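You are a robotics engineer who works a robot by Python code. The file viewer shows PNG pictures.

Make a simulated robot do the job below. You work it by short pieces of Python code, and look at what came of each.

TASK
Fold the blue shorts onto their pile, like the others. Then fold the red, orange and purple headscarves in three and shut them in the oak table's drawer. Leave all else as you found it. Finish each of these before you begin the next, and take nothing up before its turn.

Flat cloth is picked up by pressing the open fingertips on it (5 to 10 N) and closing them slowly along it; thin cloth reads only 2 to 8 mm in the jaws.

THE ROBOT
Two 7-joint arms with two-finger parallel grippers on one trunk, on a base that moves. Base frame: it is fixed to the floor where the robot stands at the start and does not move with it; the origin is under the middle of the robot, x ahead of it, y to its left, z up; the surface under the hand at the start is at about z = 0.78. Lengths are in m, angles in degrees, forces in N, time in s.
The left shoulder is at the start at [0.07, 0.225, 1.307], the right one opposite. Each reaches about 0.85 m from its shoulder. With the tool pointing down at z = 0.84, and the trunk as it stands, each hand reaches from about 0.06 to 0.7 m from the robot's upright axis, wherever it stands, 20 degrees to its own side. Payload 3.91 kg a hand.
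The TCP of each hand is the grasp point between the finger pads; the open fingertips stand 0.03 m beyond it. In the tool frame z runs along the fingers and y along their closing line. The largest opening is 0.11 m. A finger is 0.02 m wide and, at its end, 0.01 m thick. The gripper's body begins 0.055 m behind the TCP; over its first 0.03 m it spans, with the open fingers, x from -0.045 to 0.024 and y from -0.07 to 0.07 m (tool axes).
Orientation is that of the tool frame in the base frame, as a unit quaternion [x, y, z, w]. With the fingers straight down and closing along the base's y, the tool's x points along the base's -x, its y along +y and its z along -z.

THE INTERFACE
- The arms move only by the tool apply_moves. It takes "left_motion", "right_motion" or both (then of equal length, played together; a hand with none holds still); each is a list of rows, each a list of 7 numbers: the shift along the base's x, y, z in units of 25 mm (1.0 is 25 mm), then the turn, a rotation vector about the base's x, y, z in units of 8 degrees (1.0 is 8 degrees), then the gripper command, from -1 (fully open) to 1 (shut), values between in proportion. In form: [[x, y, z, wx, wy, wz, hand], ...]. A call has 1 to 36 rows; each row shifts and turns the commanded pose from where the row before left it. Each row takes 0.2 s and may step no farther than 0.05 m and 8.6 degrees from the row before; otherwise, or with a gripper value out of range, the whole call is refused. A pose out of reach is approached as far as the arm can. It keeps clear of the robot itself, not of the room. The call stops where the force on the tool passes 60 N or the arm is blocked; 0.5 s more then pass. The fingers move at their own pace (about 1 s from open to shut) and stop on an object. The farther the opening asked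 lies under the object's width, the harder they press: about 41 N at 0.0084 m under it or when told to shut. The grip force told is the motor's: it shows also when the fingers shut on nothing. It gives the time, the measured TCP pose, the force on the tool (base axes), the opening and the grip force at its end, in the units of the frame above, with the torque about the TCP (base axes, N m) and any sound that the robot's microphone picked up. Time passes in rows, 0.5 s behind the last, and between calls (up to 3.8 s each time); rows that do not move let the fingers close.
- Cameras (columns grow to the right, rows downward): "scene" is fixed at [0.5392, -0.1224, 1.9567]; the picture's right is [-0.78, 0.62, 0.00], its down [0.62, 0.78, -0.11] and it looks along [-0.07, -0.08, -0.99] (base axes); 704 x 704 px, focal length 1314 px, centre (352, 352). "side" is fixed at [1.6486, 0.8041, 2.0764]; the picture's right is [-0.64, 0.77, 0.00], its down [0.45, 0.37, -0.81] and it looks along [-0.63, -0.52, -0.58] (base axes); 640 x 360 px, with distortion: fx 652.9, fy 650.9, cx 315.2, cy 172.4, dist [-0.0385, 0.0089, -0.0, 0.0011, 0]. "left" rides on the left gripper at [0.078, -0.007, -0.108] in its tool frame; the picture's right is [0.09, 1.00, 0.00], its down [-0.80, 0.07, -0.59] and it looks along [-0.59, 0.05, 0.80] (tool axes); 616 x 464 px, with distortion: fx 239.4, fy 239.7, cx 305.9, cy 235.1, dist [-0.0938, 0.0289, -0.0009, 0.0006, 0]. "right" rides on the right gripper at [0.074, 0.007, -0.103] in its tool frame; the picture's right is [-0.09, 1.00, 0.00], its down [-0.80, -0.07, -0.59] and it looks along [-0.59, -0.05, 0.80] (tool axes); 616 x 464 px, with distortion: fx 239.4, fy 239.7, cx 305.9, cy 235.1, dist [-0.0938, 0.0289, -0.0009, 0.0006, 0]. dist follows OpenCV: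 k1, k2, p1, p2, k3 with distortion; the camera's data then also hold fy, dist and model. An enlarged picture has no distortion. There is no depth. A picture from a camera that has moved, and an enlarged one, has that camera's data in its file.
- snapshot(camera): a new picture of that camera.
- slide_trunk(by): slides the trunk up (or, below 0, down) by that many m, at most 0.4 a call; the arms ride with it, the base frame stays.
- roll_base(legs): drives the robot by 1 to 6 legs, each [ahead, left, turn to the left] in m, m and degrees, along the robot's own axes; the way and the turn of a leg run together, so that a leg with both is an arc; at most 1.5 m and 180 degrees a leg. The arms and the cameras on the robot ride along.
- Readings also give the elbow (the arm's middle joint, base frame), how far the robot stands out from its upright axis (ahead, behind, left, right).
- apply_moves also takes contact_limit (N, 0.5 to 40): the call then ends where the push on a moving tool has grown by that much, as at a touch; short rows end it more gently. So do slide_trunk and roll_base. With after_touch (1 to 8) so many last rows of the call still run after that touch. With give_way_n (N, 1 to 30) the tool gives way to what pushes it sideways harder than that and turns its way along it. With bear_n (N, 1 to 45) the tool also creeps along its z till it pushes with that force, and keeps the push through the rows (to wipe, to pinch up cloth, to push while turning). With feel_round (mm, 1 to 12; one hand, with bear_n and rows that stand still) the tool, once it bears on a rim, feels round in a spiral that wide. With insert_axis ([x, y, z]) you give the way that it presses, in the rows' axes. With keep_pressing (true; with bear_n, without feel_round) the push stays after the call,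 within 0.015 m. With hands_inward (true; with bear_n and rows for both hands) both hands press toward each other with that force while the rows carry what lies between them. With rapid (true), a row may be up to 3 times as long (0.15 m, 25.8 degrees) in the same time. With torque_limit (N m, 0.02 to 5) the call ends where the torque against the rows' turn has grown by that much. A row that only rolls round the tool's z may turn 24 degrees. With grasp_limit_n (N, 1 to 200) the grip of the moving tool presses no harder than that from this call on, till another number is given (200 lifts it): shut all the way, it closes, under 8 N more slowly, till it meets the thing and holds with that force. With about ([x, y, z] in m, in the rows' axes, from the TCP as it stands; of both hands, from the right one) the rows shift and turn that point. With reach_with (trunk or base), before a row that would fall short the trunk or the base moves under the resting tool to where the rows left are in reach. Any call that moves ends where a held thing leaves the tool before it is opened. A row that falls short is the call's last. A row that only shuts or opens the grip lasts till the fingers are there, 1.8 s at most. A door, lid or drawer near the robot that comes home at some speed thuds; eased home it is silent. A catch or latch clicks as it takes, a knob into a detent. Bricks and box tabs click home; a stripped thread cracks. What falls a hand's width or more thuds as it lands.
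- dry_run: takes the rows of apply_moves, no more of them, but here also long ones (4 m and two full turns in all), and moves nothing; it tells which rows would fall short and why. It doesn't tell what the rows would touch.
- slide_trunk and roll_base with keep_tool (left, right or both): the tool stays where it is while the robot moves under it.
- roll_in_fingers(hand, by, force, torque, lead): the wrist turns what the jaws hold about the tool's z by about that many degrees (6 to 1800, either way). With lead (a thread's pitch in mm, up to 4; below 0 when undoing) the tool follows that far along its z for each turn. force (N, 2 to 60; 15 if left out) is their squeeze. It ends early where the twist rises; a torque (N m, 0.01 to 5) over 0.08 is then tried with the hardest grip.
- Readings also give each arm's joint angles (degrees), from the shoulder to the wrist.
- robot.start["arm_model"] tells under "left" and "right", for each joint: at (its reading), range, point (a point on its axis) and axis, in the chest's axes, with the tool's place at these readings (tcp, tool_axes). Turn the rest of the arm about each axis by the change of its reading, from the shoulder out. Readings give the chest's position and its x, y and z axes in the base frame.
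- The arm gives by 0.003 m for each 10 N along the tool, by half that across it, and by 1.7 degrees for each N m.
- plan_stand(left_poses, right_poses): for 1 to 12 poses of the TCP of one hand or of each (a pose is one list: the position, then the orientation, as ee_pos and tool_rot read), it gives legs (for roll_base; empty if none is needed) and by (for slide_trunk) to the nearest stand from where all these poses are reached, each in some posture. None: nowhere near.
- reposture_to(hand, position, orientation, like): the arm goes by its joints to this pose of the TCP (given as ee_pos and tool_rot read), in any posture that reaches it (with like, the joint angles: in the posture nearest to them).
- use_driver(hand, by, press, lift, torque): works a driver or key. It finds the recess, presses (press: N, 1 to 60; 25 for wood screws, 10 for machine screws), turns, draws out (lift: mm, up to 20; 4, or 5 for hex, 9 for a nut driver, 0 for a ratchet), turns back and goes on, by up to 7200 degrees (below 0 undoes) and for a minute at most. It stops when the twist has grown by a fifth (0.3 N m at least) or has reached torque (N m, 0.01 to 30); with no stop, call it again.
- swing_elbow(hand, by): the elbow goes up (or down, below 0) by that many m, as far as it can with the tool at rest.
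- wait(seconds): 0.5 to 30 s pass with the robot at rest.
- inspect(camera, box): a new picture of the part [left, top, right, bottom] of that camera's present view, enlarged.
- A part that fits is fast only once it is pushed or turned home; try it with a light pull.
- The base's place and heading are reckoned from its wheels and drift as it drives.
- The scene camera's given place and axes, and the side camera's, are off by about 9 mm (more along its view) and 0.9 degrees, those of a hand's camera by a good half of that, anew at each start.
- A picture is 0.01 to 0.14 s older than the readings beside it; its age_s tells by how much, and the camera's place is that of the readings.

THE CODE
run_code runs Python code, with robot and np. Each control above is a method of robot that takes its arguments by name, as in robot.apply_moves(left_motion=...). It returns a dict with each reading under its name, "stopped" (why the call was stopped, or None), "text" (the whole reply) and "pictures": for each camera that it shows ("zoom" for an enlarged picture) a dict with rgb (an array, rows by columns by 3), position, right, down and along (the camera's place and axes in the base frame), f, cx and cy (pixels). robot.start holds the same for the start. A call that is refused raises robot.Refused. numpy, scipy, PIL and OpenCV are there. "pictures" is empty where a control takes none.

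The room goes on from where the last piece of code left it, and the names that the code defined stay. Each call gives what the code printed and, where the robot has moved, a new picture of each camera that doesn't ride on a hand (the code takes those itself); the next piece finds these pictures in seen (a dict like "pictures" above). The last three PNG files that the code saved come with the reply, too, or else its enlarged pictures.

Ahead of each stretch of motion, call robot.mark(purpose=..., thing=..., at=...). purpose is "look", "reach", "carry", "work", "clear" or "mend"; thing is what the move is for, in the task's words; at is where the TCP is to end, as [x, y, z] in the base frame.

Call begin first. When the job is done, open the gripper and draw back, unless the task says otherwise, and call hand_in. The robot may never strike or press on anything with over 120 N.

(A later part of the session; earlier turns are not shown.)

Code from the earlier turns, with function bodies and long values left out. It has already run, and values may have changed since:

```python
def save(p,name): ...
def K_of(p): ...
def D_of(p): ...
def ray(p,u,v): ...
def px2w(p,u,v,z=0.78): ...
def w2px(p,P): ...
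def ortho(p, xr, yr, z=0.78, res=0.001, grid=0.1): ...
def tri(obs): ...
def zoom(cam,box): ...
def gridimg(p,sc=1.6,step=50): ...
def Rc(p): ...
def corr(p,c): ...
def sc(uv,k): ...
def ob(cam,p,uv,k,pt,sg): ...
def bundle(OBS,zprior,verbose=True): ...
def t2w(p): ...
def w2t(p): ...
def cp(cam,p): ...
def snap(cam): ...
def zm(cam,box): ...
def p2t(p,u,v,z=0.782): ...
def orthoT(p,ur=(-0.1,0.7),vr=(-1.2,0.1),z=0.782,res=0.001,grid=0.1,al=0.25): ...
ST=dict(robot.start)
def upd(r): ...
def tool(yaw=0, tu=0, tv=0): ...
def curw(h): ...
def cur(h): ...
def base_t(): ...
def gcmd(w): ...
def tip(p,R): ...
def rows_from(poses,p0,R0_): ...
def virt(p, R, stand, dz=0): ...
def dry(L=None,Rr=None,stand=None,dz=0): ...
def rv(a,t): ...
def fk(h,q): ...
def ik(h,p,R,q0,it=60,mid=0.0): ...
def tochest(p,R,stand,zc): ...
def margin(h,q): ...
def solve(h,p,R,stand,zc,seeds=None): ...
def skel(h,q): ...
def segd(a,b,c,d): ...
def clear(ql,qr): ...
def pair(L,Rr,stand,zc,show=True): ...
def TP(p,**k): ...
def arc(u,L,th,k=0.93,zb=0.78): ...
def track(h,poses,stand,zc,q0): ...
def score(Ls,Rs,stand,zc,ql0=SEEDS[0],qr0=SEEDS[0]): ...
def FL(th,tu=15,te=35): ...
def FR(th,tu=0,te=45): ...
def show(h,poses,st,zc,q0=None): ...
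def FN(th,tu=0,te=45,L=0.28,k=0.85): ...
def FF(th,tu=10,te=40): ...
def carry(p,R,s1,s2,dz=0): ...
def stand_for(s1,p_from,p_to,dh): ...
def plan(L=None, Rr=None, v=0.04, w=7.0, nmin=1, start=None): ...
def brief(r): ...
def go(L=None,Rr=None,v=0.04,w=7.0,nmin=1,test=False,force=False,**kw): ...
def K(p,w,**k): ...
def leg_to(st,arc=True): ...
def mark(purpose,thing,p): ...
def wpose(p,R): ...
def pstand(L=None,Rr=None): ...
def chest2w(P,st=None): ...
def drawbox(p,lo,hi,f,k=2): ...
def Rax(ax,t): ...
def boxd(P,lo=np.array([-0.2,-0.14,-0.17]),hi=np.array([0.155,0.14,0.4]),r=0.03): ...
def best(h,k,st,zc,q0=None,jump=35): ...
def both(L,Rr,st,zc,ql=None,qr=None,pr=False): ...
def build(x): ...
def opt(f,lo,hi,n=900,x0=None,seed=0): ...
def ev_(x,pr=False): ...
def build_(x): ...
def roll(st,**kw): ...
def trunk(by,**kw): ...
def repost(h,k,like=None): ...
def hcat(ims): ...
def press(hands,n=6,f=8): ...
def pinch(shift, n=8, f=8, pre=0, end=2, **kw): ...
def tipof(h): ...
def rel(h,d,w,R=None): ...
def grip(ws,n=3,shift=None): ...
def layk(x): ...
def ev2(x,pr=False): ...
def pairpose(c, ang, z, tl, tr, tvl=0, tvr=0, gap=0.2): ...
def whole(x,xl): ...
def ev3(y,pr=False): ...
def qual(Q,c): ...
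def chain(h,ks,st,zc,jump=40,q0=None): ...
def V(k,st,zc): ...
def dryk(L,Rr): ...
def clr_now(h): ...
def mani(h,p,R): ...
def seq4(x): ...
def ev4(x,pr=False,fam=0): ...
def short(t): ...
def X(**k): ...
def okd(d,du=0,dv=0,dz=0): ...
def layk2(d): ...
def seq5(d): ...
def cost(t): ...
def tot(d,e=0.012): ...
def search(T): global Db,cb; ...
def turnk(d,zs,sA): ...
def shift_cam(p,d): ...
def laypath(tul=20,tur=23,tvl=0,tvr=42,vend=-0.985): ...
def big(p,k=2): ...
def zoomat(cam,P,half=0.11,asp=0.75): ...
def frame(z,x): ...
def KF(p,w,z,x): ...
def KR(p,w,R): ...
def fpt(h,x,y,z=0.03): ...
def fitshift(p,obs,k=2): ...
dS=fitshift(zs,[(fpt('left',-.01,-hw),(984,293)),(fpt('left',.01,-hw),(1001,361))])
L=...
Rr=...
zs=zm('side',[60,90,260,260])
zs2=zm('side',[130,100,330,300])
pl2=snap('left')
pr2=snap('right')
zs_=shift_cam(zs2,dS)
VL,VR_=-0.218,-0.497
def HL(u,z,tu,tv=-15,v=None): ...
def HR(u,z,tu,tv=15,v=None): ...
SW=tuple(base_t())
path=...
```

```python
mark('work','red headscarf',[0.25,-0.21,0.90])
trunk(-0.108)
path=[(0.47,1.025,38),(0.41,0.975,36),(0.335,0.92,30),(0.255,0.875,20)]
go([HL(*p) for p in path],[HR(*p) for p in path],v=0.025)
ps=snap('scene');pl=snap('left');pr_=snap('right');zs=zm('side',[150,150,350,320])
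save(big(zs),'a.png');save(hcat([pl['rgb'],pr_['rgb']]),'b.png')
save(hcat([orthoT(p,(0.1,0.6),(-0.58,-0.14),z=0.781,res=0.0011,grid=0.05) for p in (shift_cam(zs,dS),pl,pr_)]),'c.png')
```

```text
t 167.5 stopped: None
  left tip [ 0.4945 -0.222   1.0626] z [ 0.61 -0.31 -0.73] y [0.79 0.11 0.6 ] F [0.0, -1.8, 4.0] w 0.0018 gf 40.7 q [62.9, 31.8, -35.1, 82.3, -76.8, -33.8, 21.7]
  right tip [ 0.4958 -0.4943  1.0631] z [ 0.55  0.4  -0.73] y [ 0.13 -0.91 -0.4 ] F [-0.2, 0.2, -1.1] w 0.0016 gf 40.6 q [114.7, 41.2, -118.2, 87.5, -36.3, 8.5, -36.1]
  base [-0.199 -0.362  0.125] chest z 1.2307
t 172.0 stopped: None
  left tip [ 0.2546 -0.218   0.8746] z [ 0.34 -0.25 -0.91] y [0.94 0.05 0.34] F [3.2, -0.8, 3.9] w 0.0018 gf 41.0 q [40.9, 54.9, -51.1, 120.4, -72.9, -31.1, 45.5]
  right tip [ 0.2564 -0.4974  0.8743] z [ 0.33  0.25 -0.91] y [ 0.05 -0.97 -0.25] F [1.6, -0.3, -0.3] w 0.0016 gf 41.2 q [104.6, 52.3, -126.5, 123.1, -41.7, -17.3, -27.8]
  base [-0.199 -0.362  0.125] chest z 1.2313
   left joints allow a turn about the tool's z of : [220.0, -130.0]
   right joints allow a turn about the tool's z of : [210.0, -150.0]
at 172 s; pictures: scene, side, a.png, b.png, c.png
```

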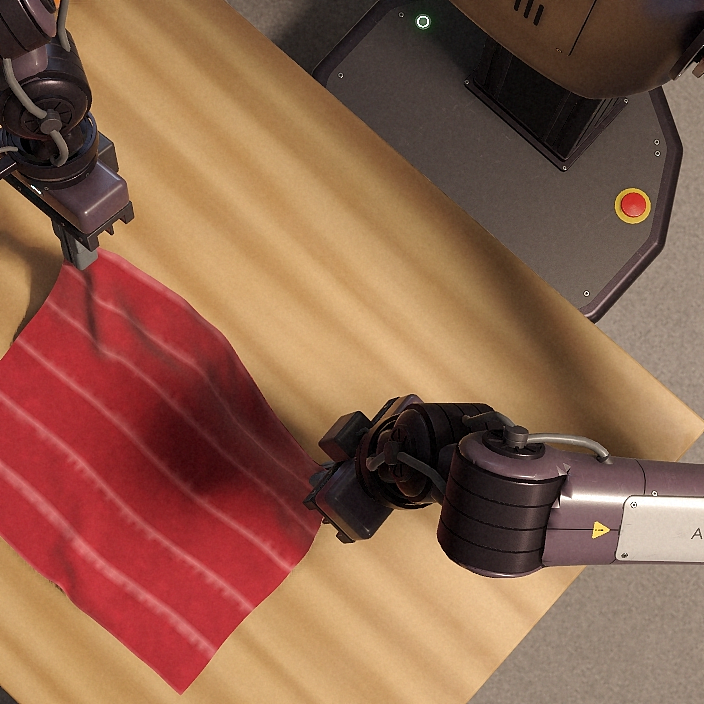

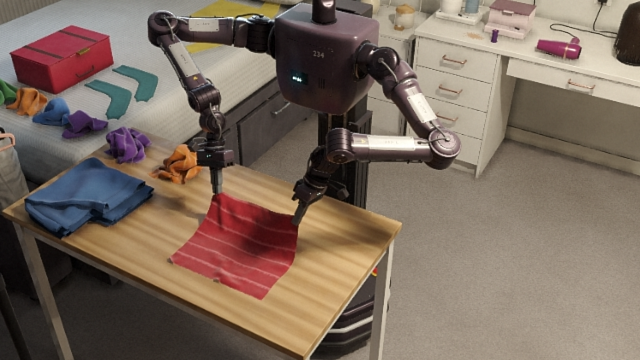

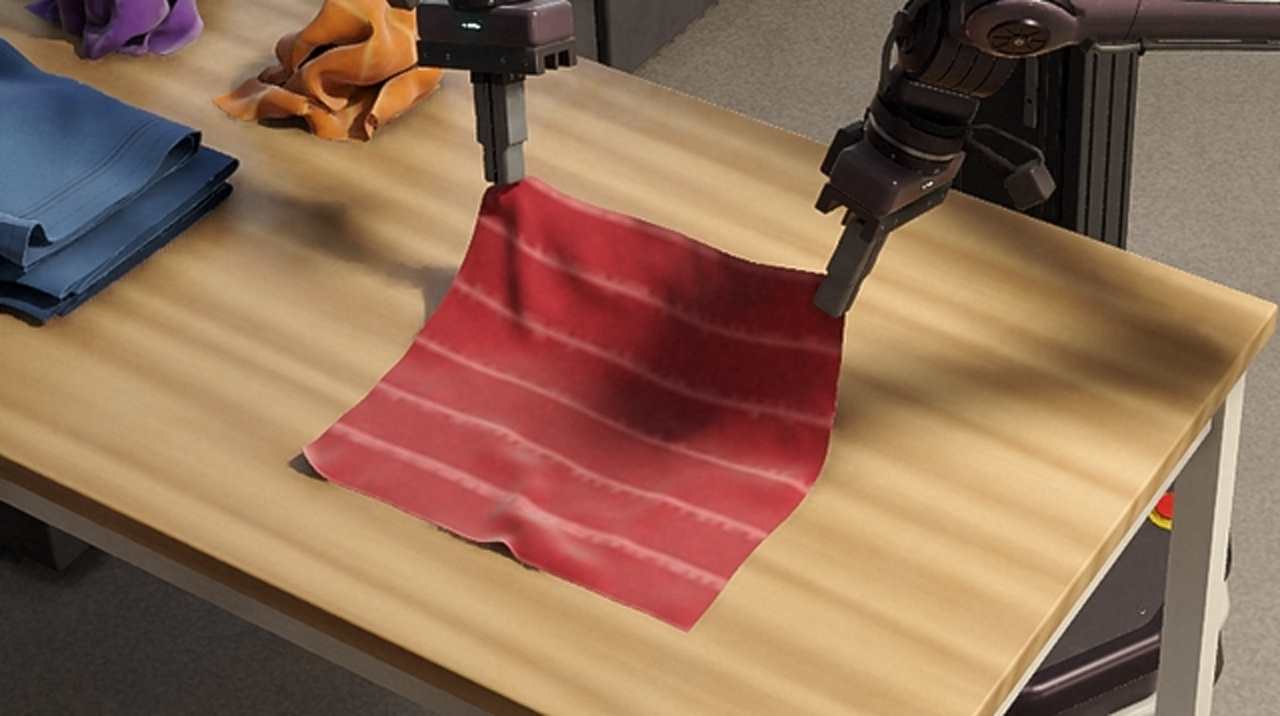

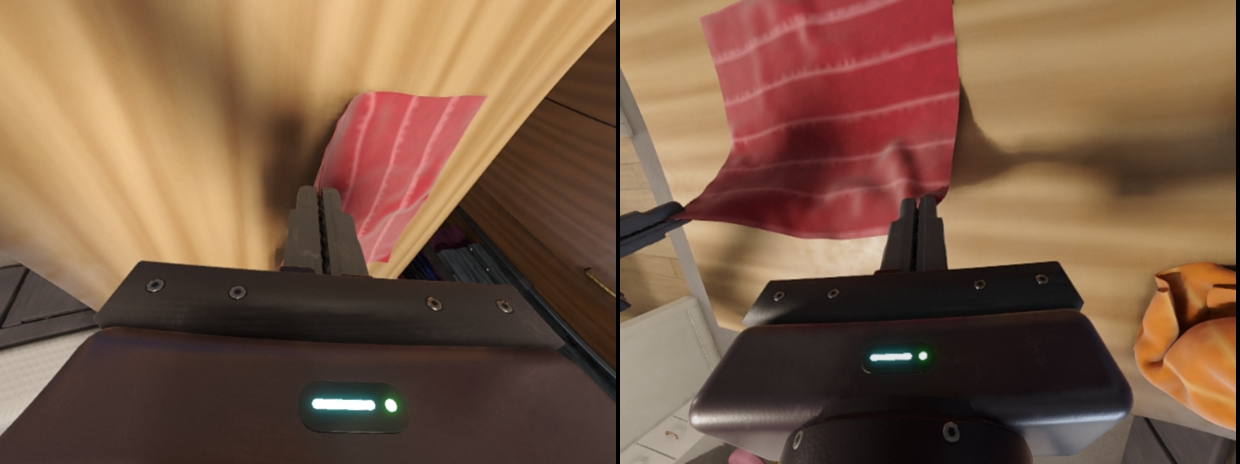

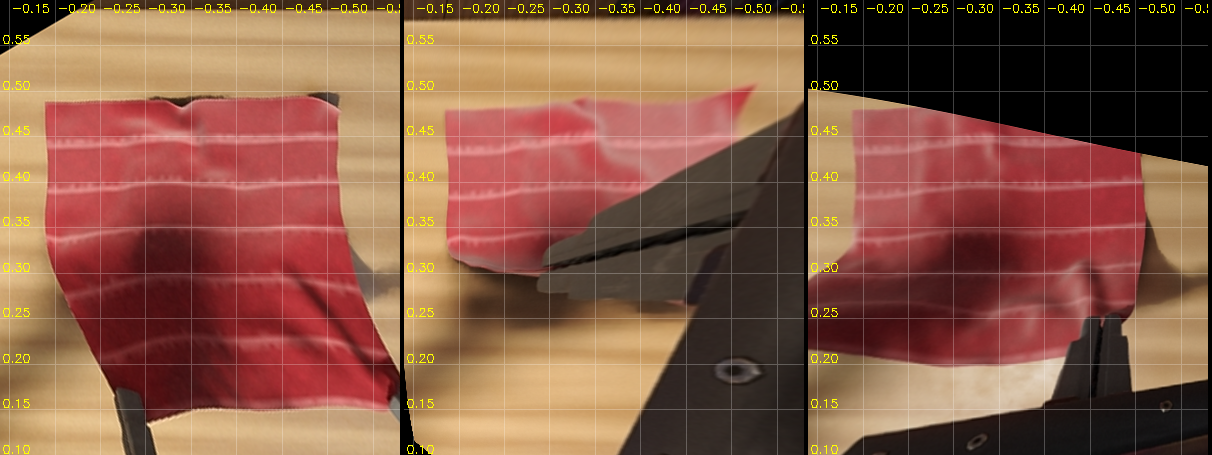

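```python
def foldpath(te):
    L=[HL(0.295,0.866,8,v=-0.209),HL(0.338,0.842,te/2,v=-0.203),HL(0.362,0.812,te,v=-0.202),HL(0.371,0.790,te,v=-0.202)]
    Rr=[HR(0.30,0.868,6,v=-0.488),HR(0.35,0.845,te/2,v=-0.482),HR(0.381,0.813,te,v=-0.481),HR(0.392,0.790,te,v=-0.481)]
    return L,Rr
def tryk(L,Rr,v=0.04,w=7):
    out=plan(L,Rr,v,w);return robot.dry_run(**{h+'_motion':rows_from(ps,*cur(h))[:36] for h,ps in out.items()})['text']
for te in (-35,-28,-20,-12):
    t=tryk(*foldpath(te),v=0.015);print(te,short(t))
    if 'every row' in t: break
L,Rr=foldpath(te);mark('work','red headscarf',L[-1][0]);go(L,Rr,v=0.015)
ps=snap('scene');pl=snap('left');pr_=snap('right');zs=zm('side',[150,170,330,310])
save(big(zs),'a.png');save(hcat([pl['rgb'],pr_['rgb']]),'b.png')
save(hcat([orthoT(p,(0.2,0.55),(-0.58,-0.14),z=0.783,res=0.0011,grid=0.05) for p in (shift_cam(zs,dS),ps,pr_)]),'c.png')
```

```text
-35 left row 12, 13, 14, 15 (row 12: joint 3 at its end (1 is at the shoulder); short by 0.008 m and 3.0 | right row 12, 13, 14, 15, 16 (row 12: joint 3 at its end (1 is at the shoulder); short by 0.014 m and
-28 left row 12, 13, 14 (row 12: joint 3 at its end (1 is at the shoulder); short by 0.006 m and 2.0 deg | right row 12, 13, 14 (row 12: joint 3 at its end (1 is at the shoulder); short by 0.012 m and 3.0 deg
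-20 right row 14, 15 (row 14: joint 3 at its end (1 is at the shoulder); short by 0.008 m and 0.0 degrees
-12 ok
t 176.2 stopped: None
  left tip [ 0.3711 -0.2022  0.7899] z [-0.2  -0.26 -0.94] y [ 0.98 -0.03 -0.2 ] F [1.4, 0.1, 1.9] w 0.0018 gf 41.1 q [76.2, 16.5, -96.8, 36.6, -78.6, 18.8, 20.0]
  right tip [ 0.3911 -0.4809  0.7893] z [-0.2   0.26 -0.95] y [-0.03 -0.97 -0.26] F [0.0, 1.6, -0.9] w 0.0016 gf 41.1 q [87.1, 8.1, -133.2, 43.1, -51.1, 46.6, -42.3]
  base [-0.199 -0.362  0.125] chest z 1.2308
   left joints allow a turn about the tool's z of : [230.0, -160.0]
   right joints allow a turn about the tool's z of : [240.0, -140.0]
at 176 s; pictures: scene, side, a.png, b.png, c.png
```

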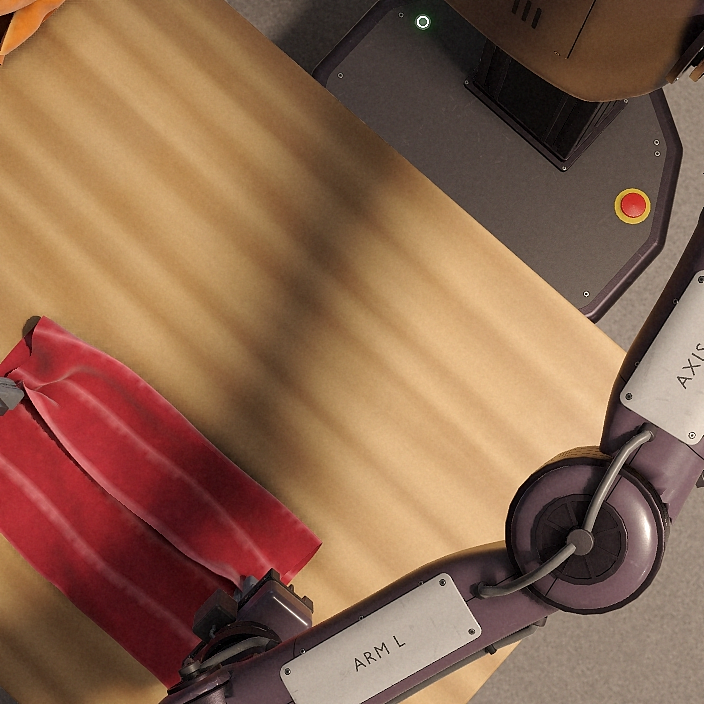

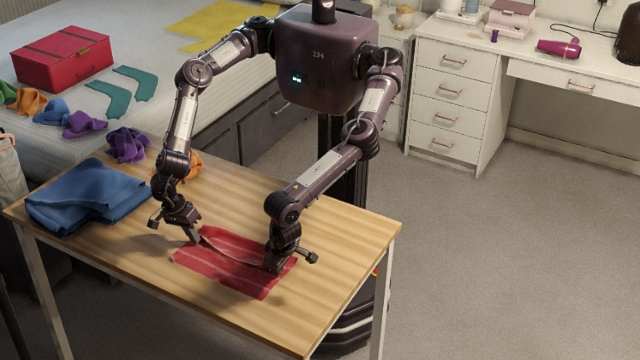

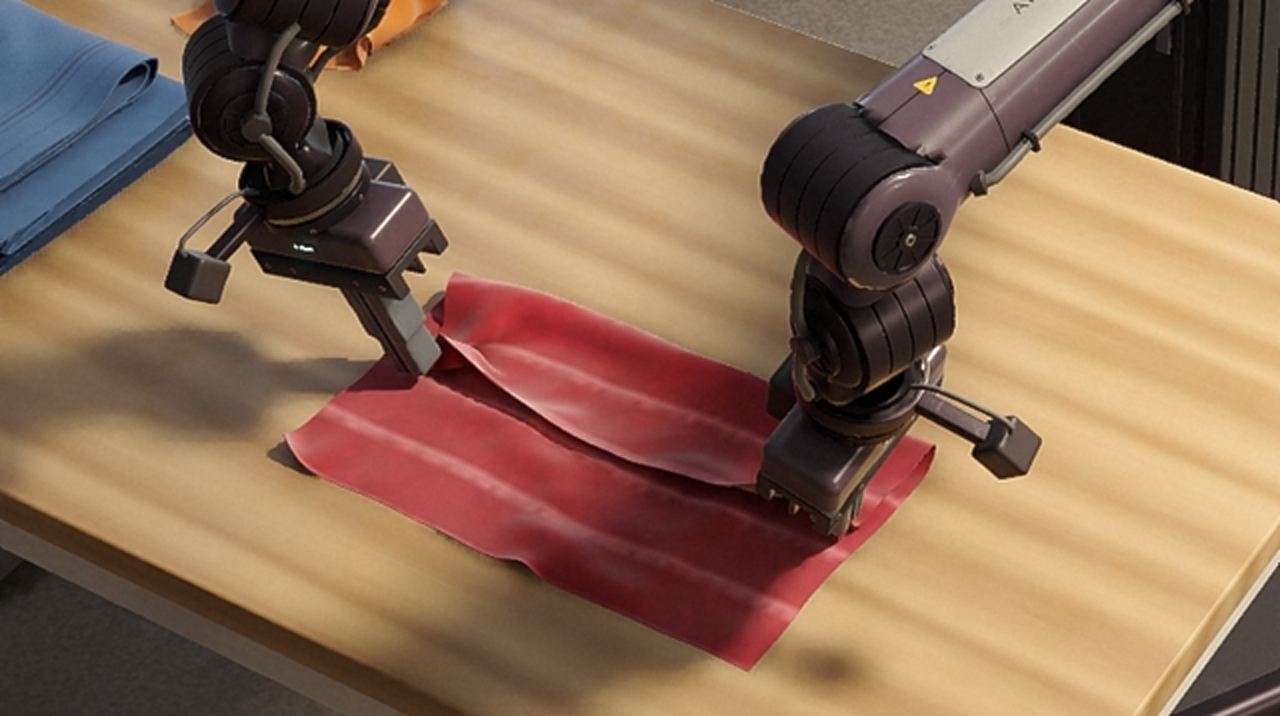

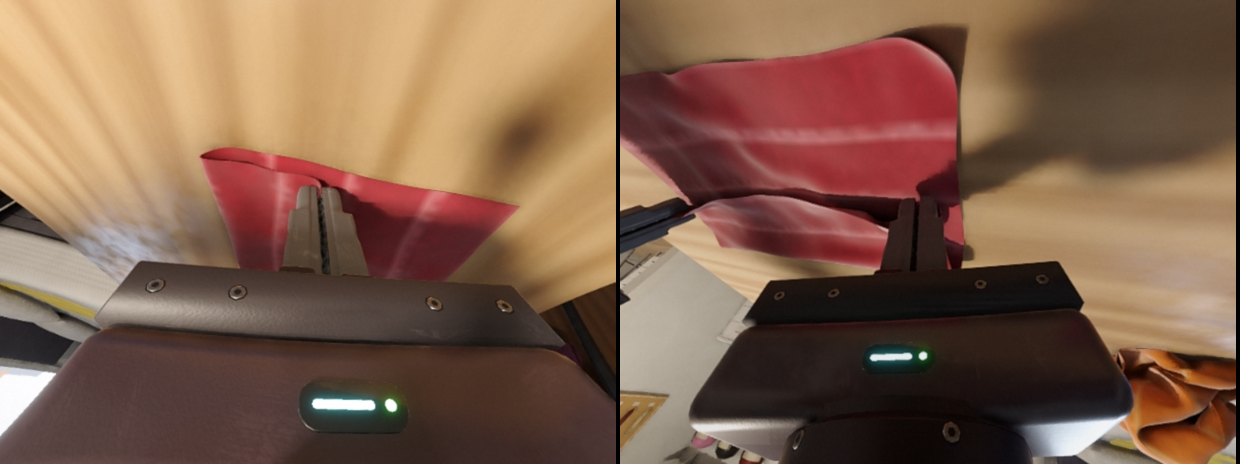

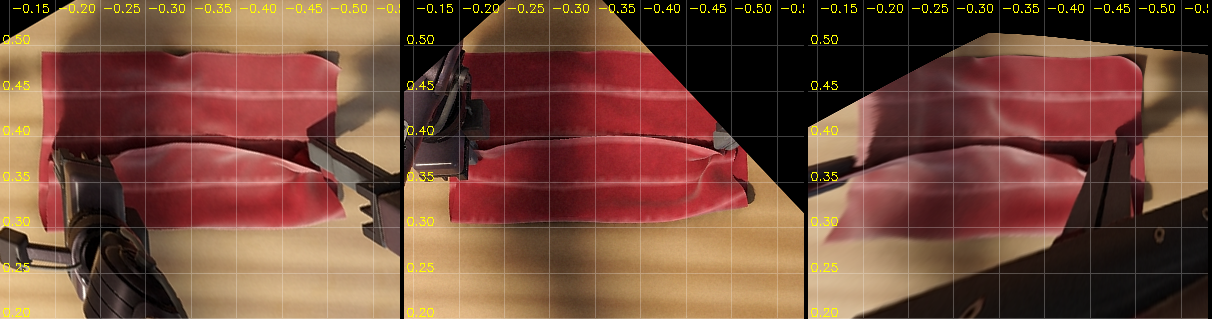

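```python
mark('clear','red headscarf',[0.46,-0.2,0.88])
grip({'left':0.025,'right':0.03},n=3,shift={'left':[0.006,0,0.003],'right':[0.004,-0.004,0.005]})
L=[K([0.395,-0.202,0.802],0.025,yaw=-90,tu=-8,tv=-15),K([0.425,-0.20,0.83],0.028,yaw=-90,tu=2,tv=-12),K([0.465,-0.20,0.845],0.03,yaw=-90,tu=8,tv=-10)]
Rr=[K([0.408,-0.492,0.804],0.03,yaw=180,tu=-8,tv=15),K([0.43,-0.497,0.83],0.03,yaw=180,tu=2,tv=12),K([0.465,-0.497,0.845],0.03,yaw=180,tu=8,tv=10)]
go(L,Rr,v=0.018)
ps=snap('scene');pl=snap('left');pr_=snap('right');zs=zm('side',[150,170,330,310])
save(big(zs),'a.png');save(hcat([pl['rgb'],pr_['rgb']]),'b.png')
save(hcat([orthoT(p,(0.25,0.55),(-0.56,-0.14),z=0.783,res=0.0008,grid=0.05) for p in (pl,ps,pr_)]),'c.png')
```

```text
t 177.8 stopped: None
  left tip [ 0.3765 -0.2026  0.7928] z [-0.2  -0.26 -0.94] y [ 0.98 -0.03 -0.2 ] F [0.9, 0.4, 0.1] w 0.0247 gf 0.1 q [78.0, 14.8, -102.6, 35.0, -76.9, 24.2, 20.9]
  right tip [ 0.395  -0.4846  0.7951] z [-0.2   0.26 -0.95] y [-0.03 -0.97 -0.26] F [-0.6, 3.0, -2.3] w 0.0304 gf 0.1 q [87.5, 7.9, -134.0, 42.1, -51.3, 48.0, -42.8]
  base [-0.199 -0.362  0.125] chest z 1.2318
   left joints allow a turn about the tool's z of : [230.0, -160.0]
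   right joints allow a turn about the tool's z of : [240.0, -140.0]
t 180.6 stopped: None
  left tip [ 0.4657 -0.1994  0.8447] z [ 0.14 -0.17 -0.98] y [0.99 0.01 0.14] F [0.1, -1.4, 1.7] w 0.0307 gf 0.1 q [84.3, 20.6, -101.0, 48.0, -64.6, 9.4, 29.4]
  right tip [ 0.4639 -0.4975  0.8451] z [ 0.13  0.18 -0.98] y [ 0.02 -0.98 -0.18] F [-0.4, 1.5, -0.7] w 0.0304 gf 0.0 q [93.8, 16.2, -123.9, 54.8, -50.2, 22.7, -42.5]
  base [-0.199 -0.362  0.125] chest z 1.2316
   left joints allow a turn about the tool's z of : [230.0, -170.0]
   right joints allow a turn about the tool's z of : [250.0, -140.0]
at 181 s; pictures: scene, side, a.png, b.png, c.png
```

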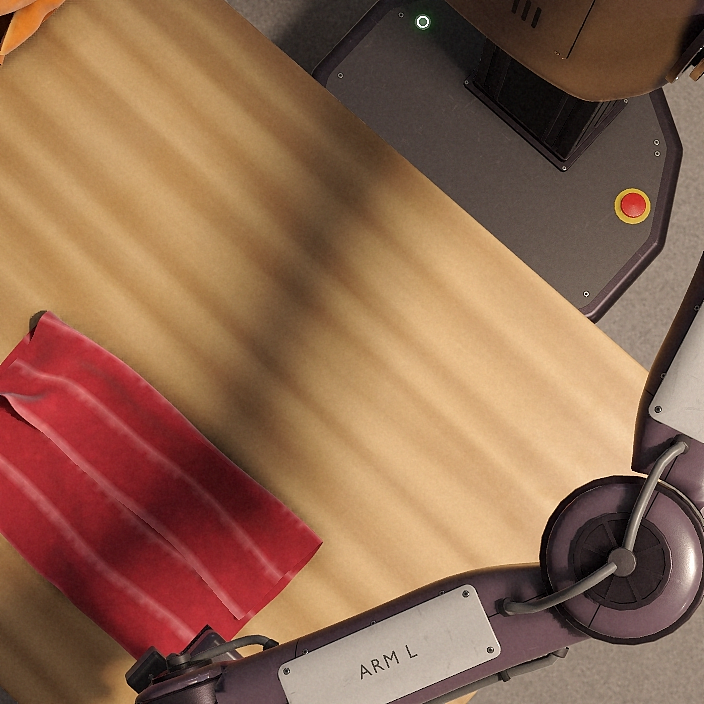

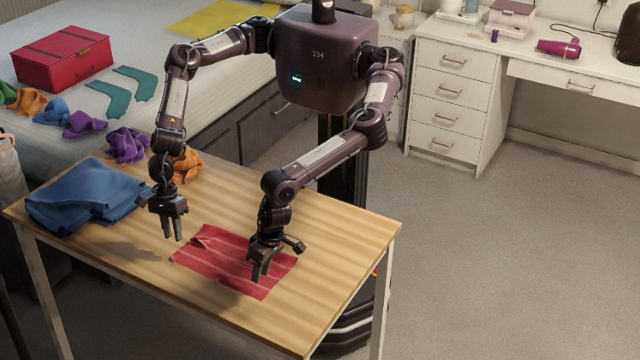

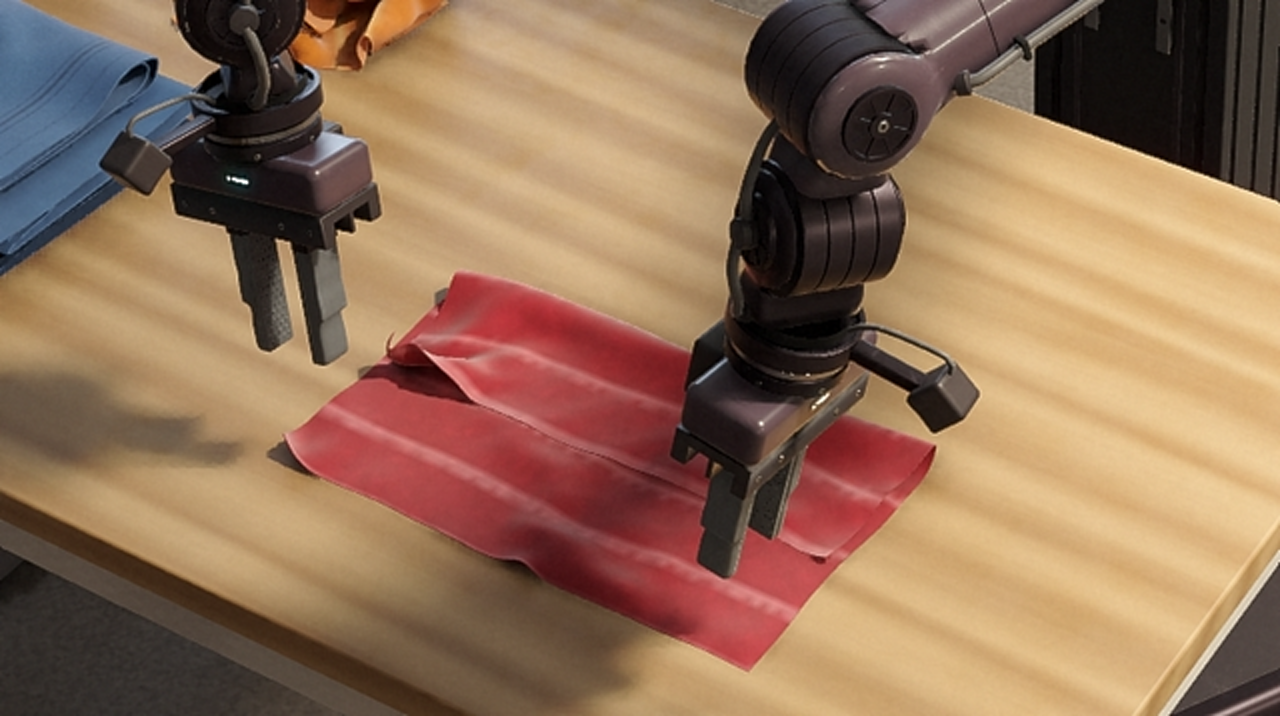

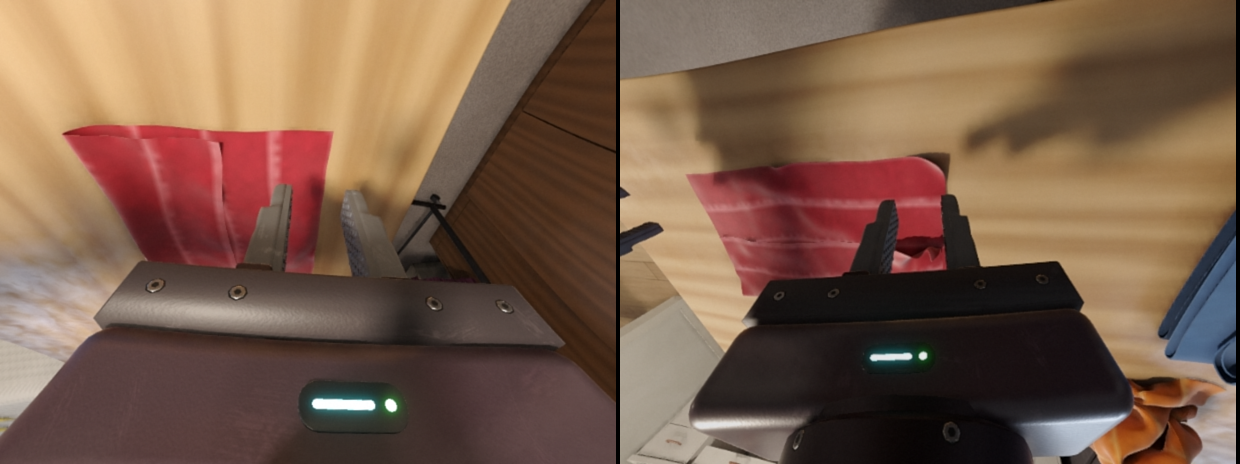

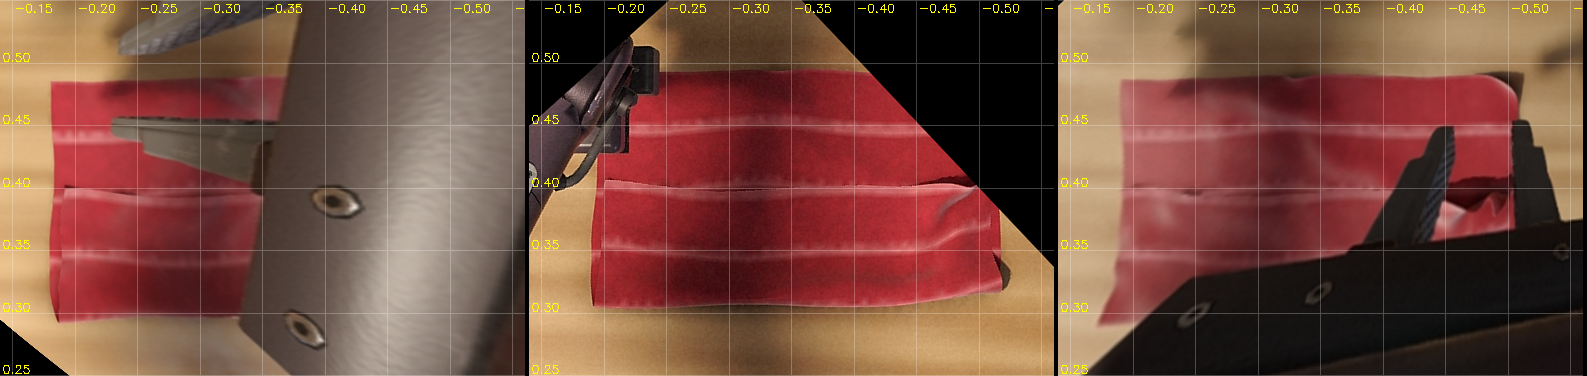

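```python
ps=snap('scene')
save(ps['rgb'],'a.png')
pl=snap('left'); pr=snap('right')
save(hcat([pl['rgb'],pr['rgb']]) if False else np.concatenate([pl['rgb'],pr['rgb']],1),'b.png')
pside=snap('side')
save(pside['rgb'],'c.png')
print(tipof('left'),tipof('right'),base_t())
```

```text
[ 0.46573921 -0.19939801  0.84472632] [ 0.46388599 -0.49750748  0.84514621] [-0.19855323 -0.36243009  0.12499667]
at 181 s; pictures: a.png, b.png, c.png
```

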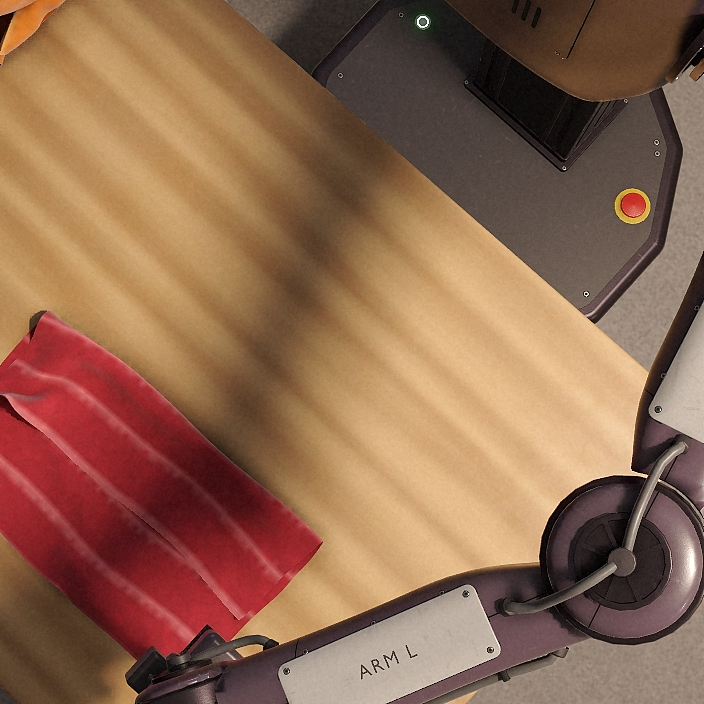

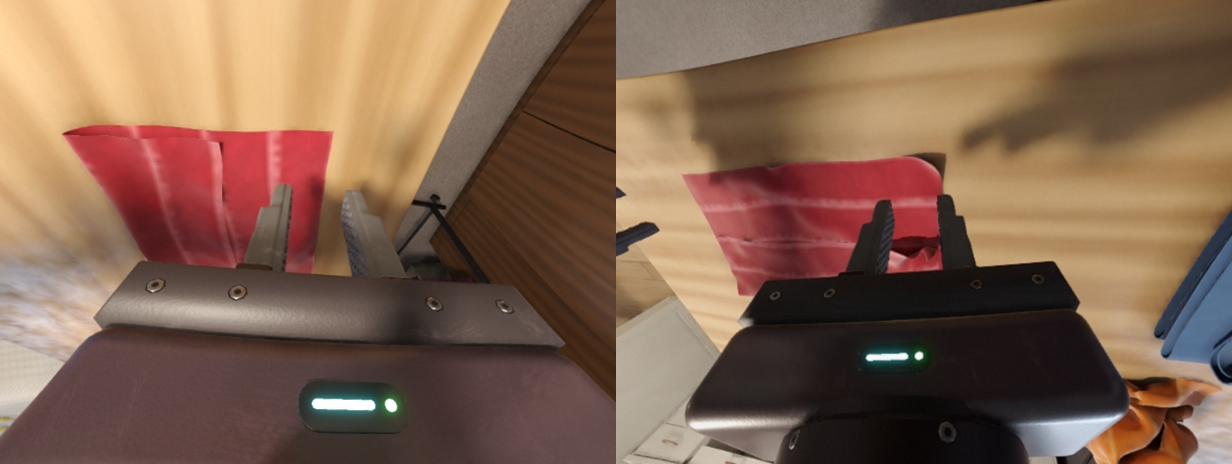

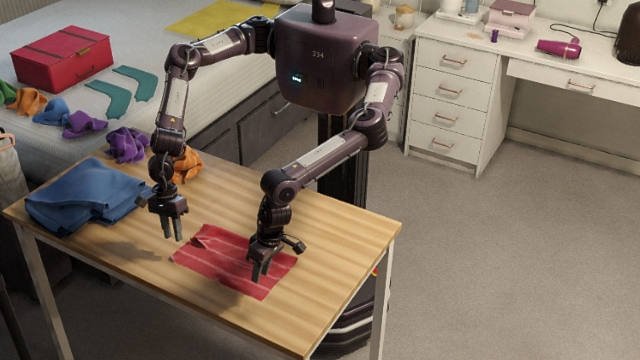

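```python
z1=zoomat('side',(0.42,-0.49,0.79),0.09)
z2=zoomat('side',(0.42,-0.2,0.79),0.09)
save(z1['rgb'],'a.png'); save(z2['rgb'],'b.png')
```

```text
at 181 s; pictures: a.png, b.png
```

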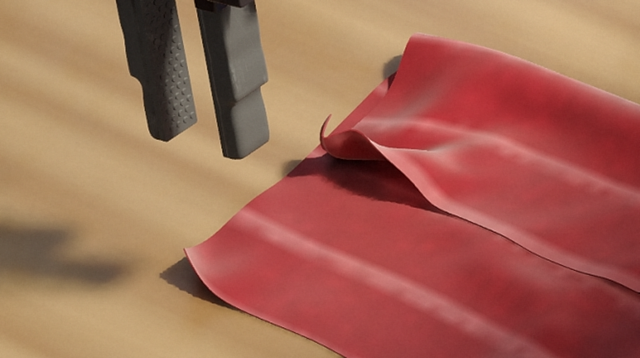

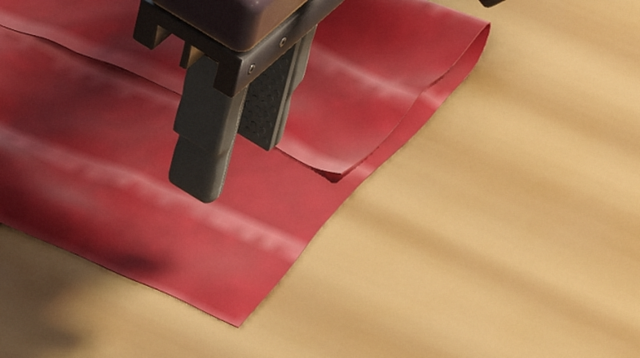

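```python
print('L corner',p2t(pl,333,131,0.782),'flap corner',p2t(pl,221,142,0.786),'near fold',p2t(pl,64,133,0.785))
dS=[-0.0034,0.0047,0]
for s in (1,-1):
    q1=shift_cam(z1,np.array(dS)*s); q2=shift_cam(z2,np.array(dS)*s)
    print(s,'Lc',p2t(q2,239,326,0.782).round(4),'Rc',p2t(q1,185,249,0.795).round(4),'R edge pt',p2t(q1,240,309,0.783).round(4),p2t(q1,343,356,0.782).round(4),'side edge',p2t(q1,243,208,0.782).round(4), 'shadow',p2t(q1,160,274,0.78).round(4))
VL=-0.199;VR_=-0.497
def FL(u,z,tu,w=0,tv=-5,v=None): return K([u,VL if v is None else v,z],w,yaw=-90,tu=tu,tv=tv)
def FR(u,z,tu,w=0,tv=5,v=None): return K([u,VR_ if v is None else v,z],w,yaw=90,tu=tu,tv=tv)
L=[FL(0.477,0.787,0,0.03),FL(0.462,0.783,0),FL(0.44,0.825,10),FL(0.395,0.84,22),FL(0.355,0.825,34),FL(0.332,0.80,40)]
Rr=[FR(0.48,0.787,0,0.03),FR(0.465,0.783,0),FR(0.44,0.825,10),FR(0.395,0.84,22),FR(0.355,0.825,34),FR(0.332,0.80,40)]
print(tryk(L,Rr))
print(dryk(L,Rr))
```

```text
L corner [ 0.48546127 -0.18067881  0.782     ] flap corner [ 0.4019243  -0.19004974  0.786     ] near fold [ 0.29566388 -0.18491075  0.785     ]
1 Lc [ 0.4921 -0.1853  0.782 ] Rc [ 0.4841 -0.5043  0.795 ] R edge pt [ 0.4919 -0.4696  0.783 ] [ 0.4915 -0.4148  0.782 ] side edge [ 0.4409 -0.5103  0.782 ] shadow [ 0.49   -0.5155  0.78  ]
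-1 Lc [ 0.4989 -0.1947  0.782 ] Rc [ 0.4909 -0.5137  0.795 ] R edge pt [ 0.4987 -0.479   0.783 ] [ 0.4983 -0.4242  0.782 ] side edge [ 0.4477 -0.5197  0.782 ] shadow [ 0.4968 -0.5249  0.78  ]
every row is in reach
every row is in reach
at 181 s; pictures: scene, side
```

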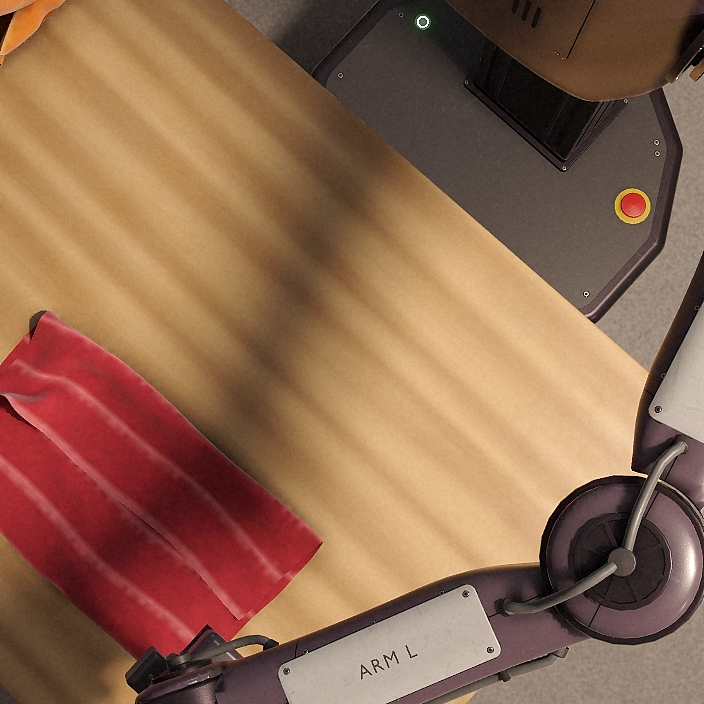

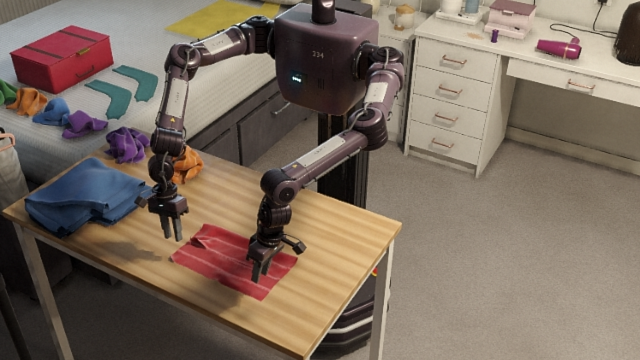

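```python
mark('reach','red headscarf',(0.48,-0.497,0.82))
L=[FL(0.474,0.825,3,0.03,v=-0.197),FL(0.477,0.789,0,0.03,v=-0.196)]
Rr=[K([0.482,-0.497,0.832],0.036,yaw=105,tu=2,tv=6),FR(0.484,0.789,0,0.036,v=-0.495)]
r=go(L,Rr)
pl=snap('left'); pr=snap('right')
a=zm('left',[208,130,408,280]); b=zm('right',[208,130,408,280])
save(np.concatenate([a['rgb'],b['rgb']],1),'a.png')
z1=zoomat('side',(0.46,-0.49,0.79),0.07)
z2=zoomat('side',(0.46,-0.2,0.79),0.07)
save(np.concatenate([z1['rgb'],z2['rgb']],1),'b.png')
```

```text
rows 16 DRY: left hand would fall short: row 16 (row 16: joint 3 at its end (1 is at the shoulder); short by 0.01 m and 1.0 degrees; another posture of the arm reaches the last pose; with reach_with the robot looks for a place from which the rows are in reach)
right hand would fall short: row 14, 15, 16 (row 14: joint 3 at its end (1 is at the shoulder); short by 0.005 m and 2.0 degrees; another posture of the arm reaches the last pose; with reach_with the robot looks for a place from which the rows are in reach)
at 181 s; pictures: scene, side, a.png, b.png
```

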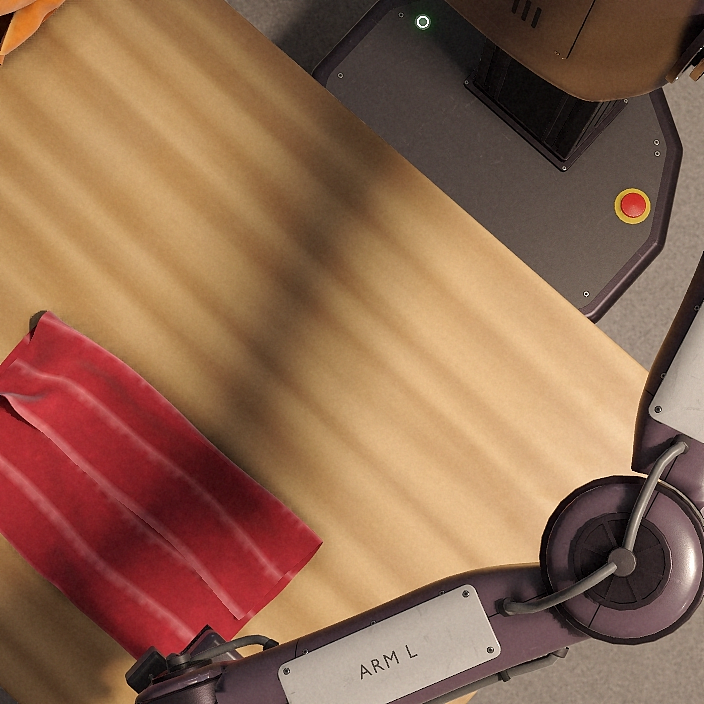

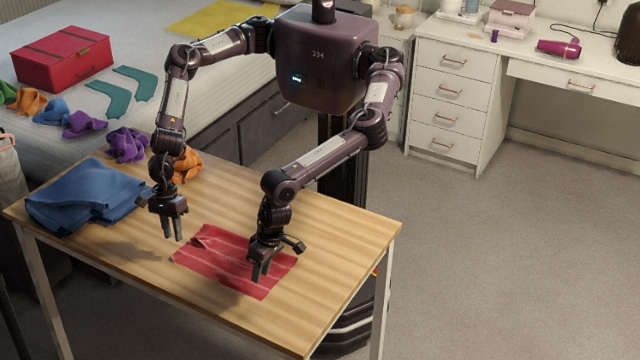

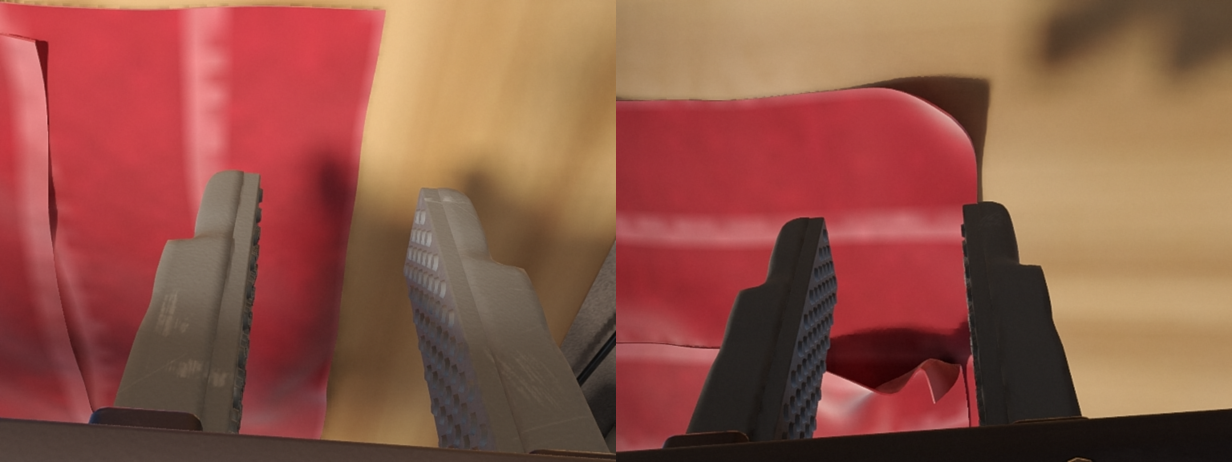

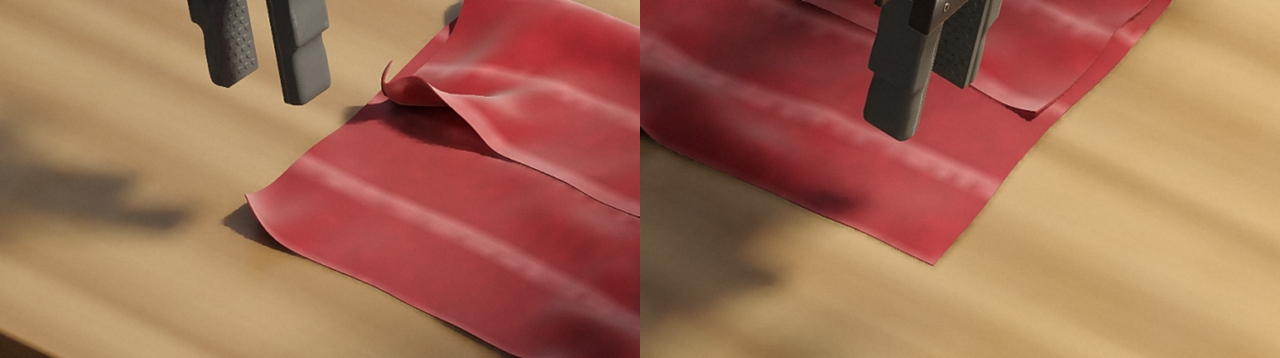

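```python
st=tuple(base_t()); zc=ST['chest position'][2]-0.055
L=[FL(0.477,0.844,0,0.03,v=-0.196)]
Rr=[FR(0.484,0.844,0,0.036,v=-0.495)]
print(tryk(L,Rr))
Lf=[FL(0.462,0.78,0),FL(0.44,0.825,10),FL(0.395,0.84,22),FL(0.355,0.825,34),FL(0.332,0.80,40),FL(0.29,0.84,40)]
Rf=[FR(0.465,0.78,0),FR(0.44,0.825,10),FR(0.395,0.84,22),FR(0.355,0.825,34),FR(0.332,0.80,40),FR(0.29,0.84,40)]
print(tryk(L+[V(k,st,zc) for k in Lf],Rr+[V(k,st,zc) for k in Rf]))
```

```text
right hand would fall short: row 15 (row 15: joint 3 at its end (1 is at the shoulder); short by 0.003 m and 5.0 degrees; another posture of the arm reaches the last pose; with reach_with the robot looks for a place from which the rows are in reach)
right hand would fall short: row 14 (row 14: joint 3 at its end (1 is at the shoulder); short by 0.002 m and 6.0 degrees; another posture of the arm reaches the last pose; with reach_with the robot looks for a place from which the rows are in reach)
at 181 s; pictures: scene, side
```

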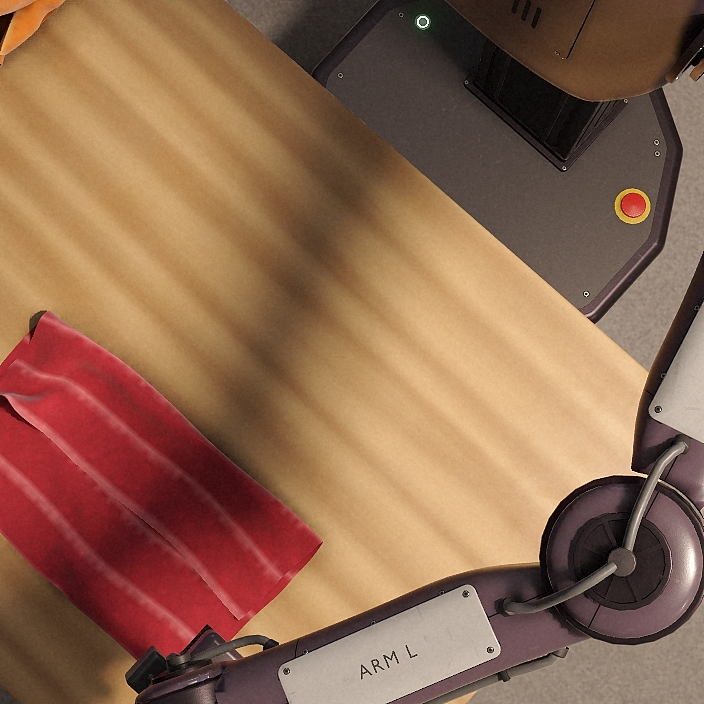

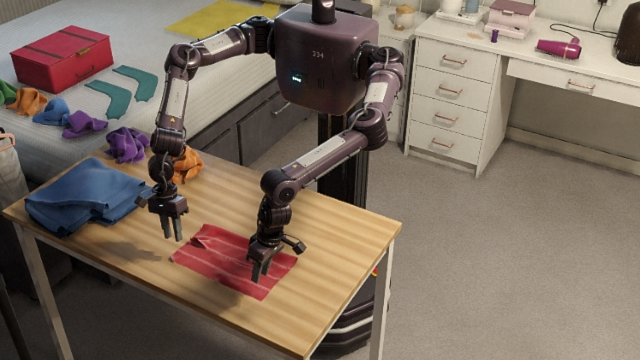

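```python
print([ (j['range']) for j in robot.start['arm_model']['right']['joints']] if 'joints' in robot.start['arm_model']['right'] else robot.start['arm_model']['right'])
b=base_t();zc0=ST['chest position'][2]
La=[FL(0.476,0.825,2,0.03,v=-0.197),FL(0.477,0.789,0,0.03,v=-0.196)]
Ra=[K([0.483,-0.497,0.832],0.036,yaw=105,tu=2,tv=6),FR(0.484,0.789,0,0.036,v=-0.495)]
for du in (0.02,0.04,0.06,0.08):
    for dz in (0,-0.025):
        st=(b[0]+du,b[1],b[2])
        t1=tryk([V(k,st,zc0+dz) for k in La],[V(k,st,zc0+dz) for k in Ra])
        t2=tryk([V(k,st,zc0+dz) for k in La+Lf],[V(k,st,zc0+dz) for k in Ra+Rf])
        print(du,dz,t1[:160],'|',t2[:160])
```

```text
{'at': [-14.08, 106.84, -1.74, 111.54, -68.83, 9.15, 115.16], 'range': [[-66.0, 170.0], [-23.0, 147.0], [-147.0, 147.0], [2.0, 144.0], [-84.0, 84.0], [-115.0, 115.0], [-172.0, 172.0]], 'point': [[0.0661, -0.1521, 0.0007], [0.0661, -0.2221, 0.0009], [0.0723, -0.3082, 0.0264], [0.1062, -0.5093, 0.0805], [0.3626, -0.4295, -0.017], [0.3681, -0.4407, -0.091], [0.3683, -0.4409, -0.146]], 'axis': [[0.0, -1.0, 0.0022], [-0.9707, 0.0005, 0.2403], [0.0696, -0.9565, 0.2834], [0.2594, 0.2916, 0.9207], [0.4185, -0.8931, 0.165], [0.9053, 0.4247, 0.0026], [0.0049, -0.0043, -1.0]], 'slides': [False, False, False, False, False, False, False], 'tcp': [0.369, -0.4415, -0.281], 'tool_axes': [[-1.0, 0.0005, -0.0049], [0.0005, 1.0, -0.0043], [0.0049, -0.0043, -1.0]]}
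0.02 0 every row is in reach | every row is in reach
0.02 -0.025 every row is in reach | every row is in reach
0.04 0 every row is in reach | every row is in reach
0.04 -0.025 every row is in reach | every row is in reach
0.06 0 every row is in reach | every row is in reach
0.06 -0.025 every row is in reach | every row is in reach
0.08 0 every row is in reach | every row is in reach
0.08 -0.025 every row is in reach | every row is in reach
at 181 s; pictures: scene, side
```

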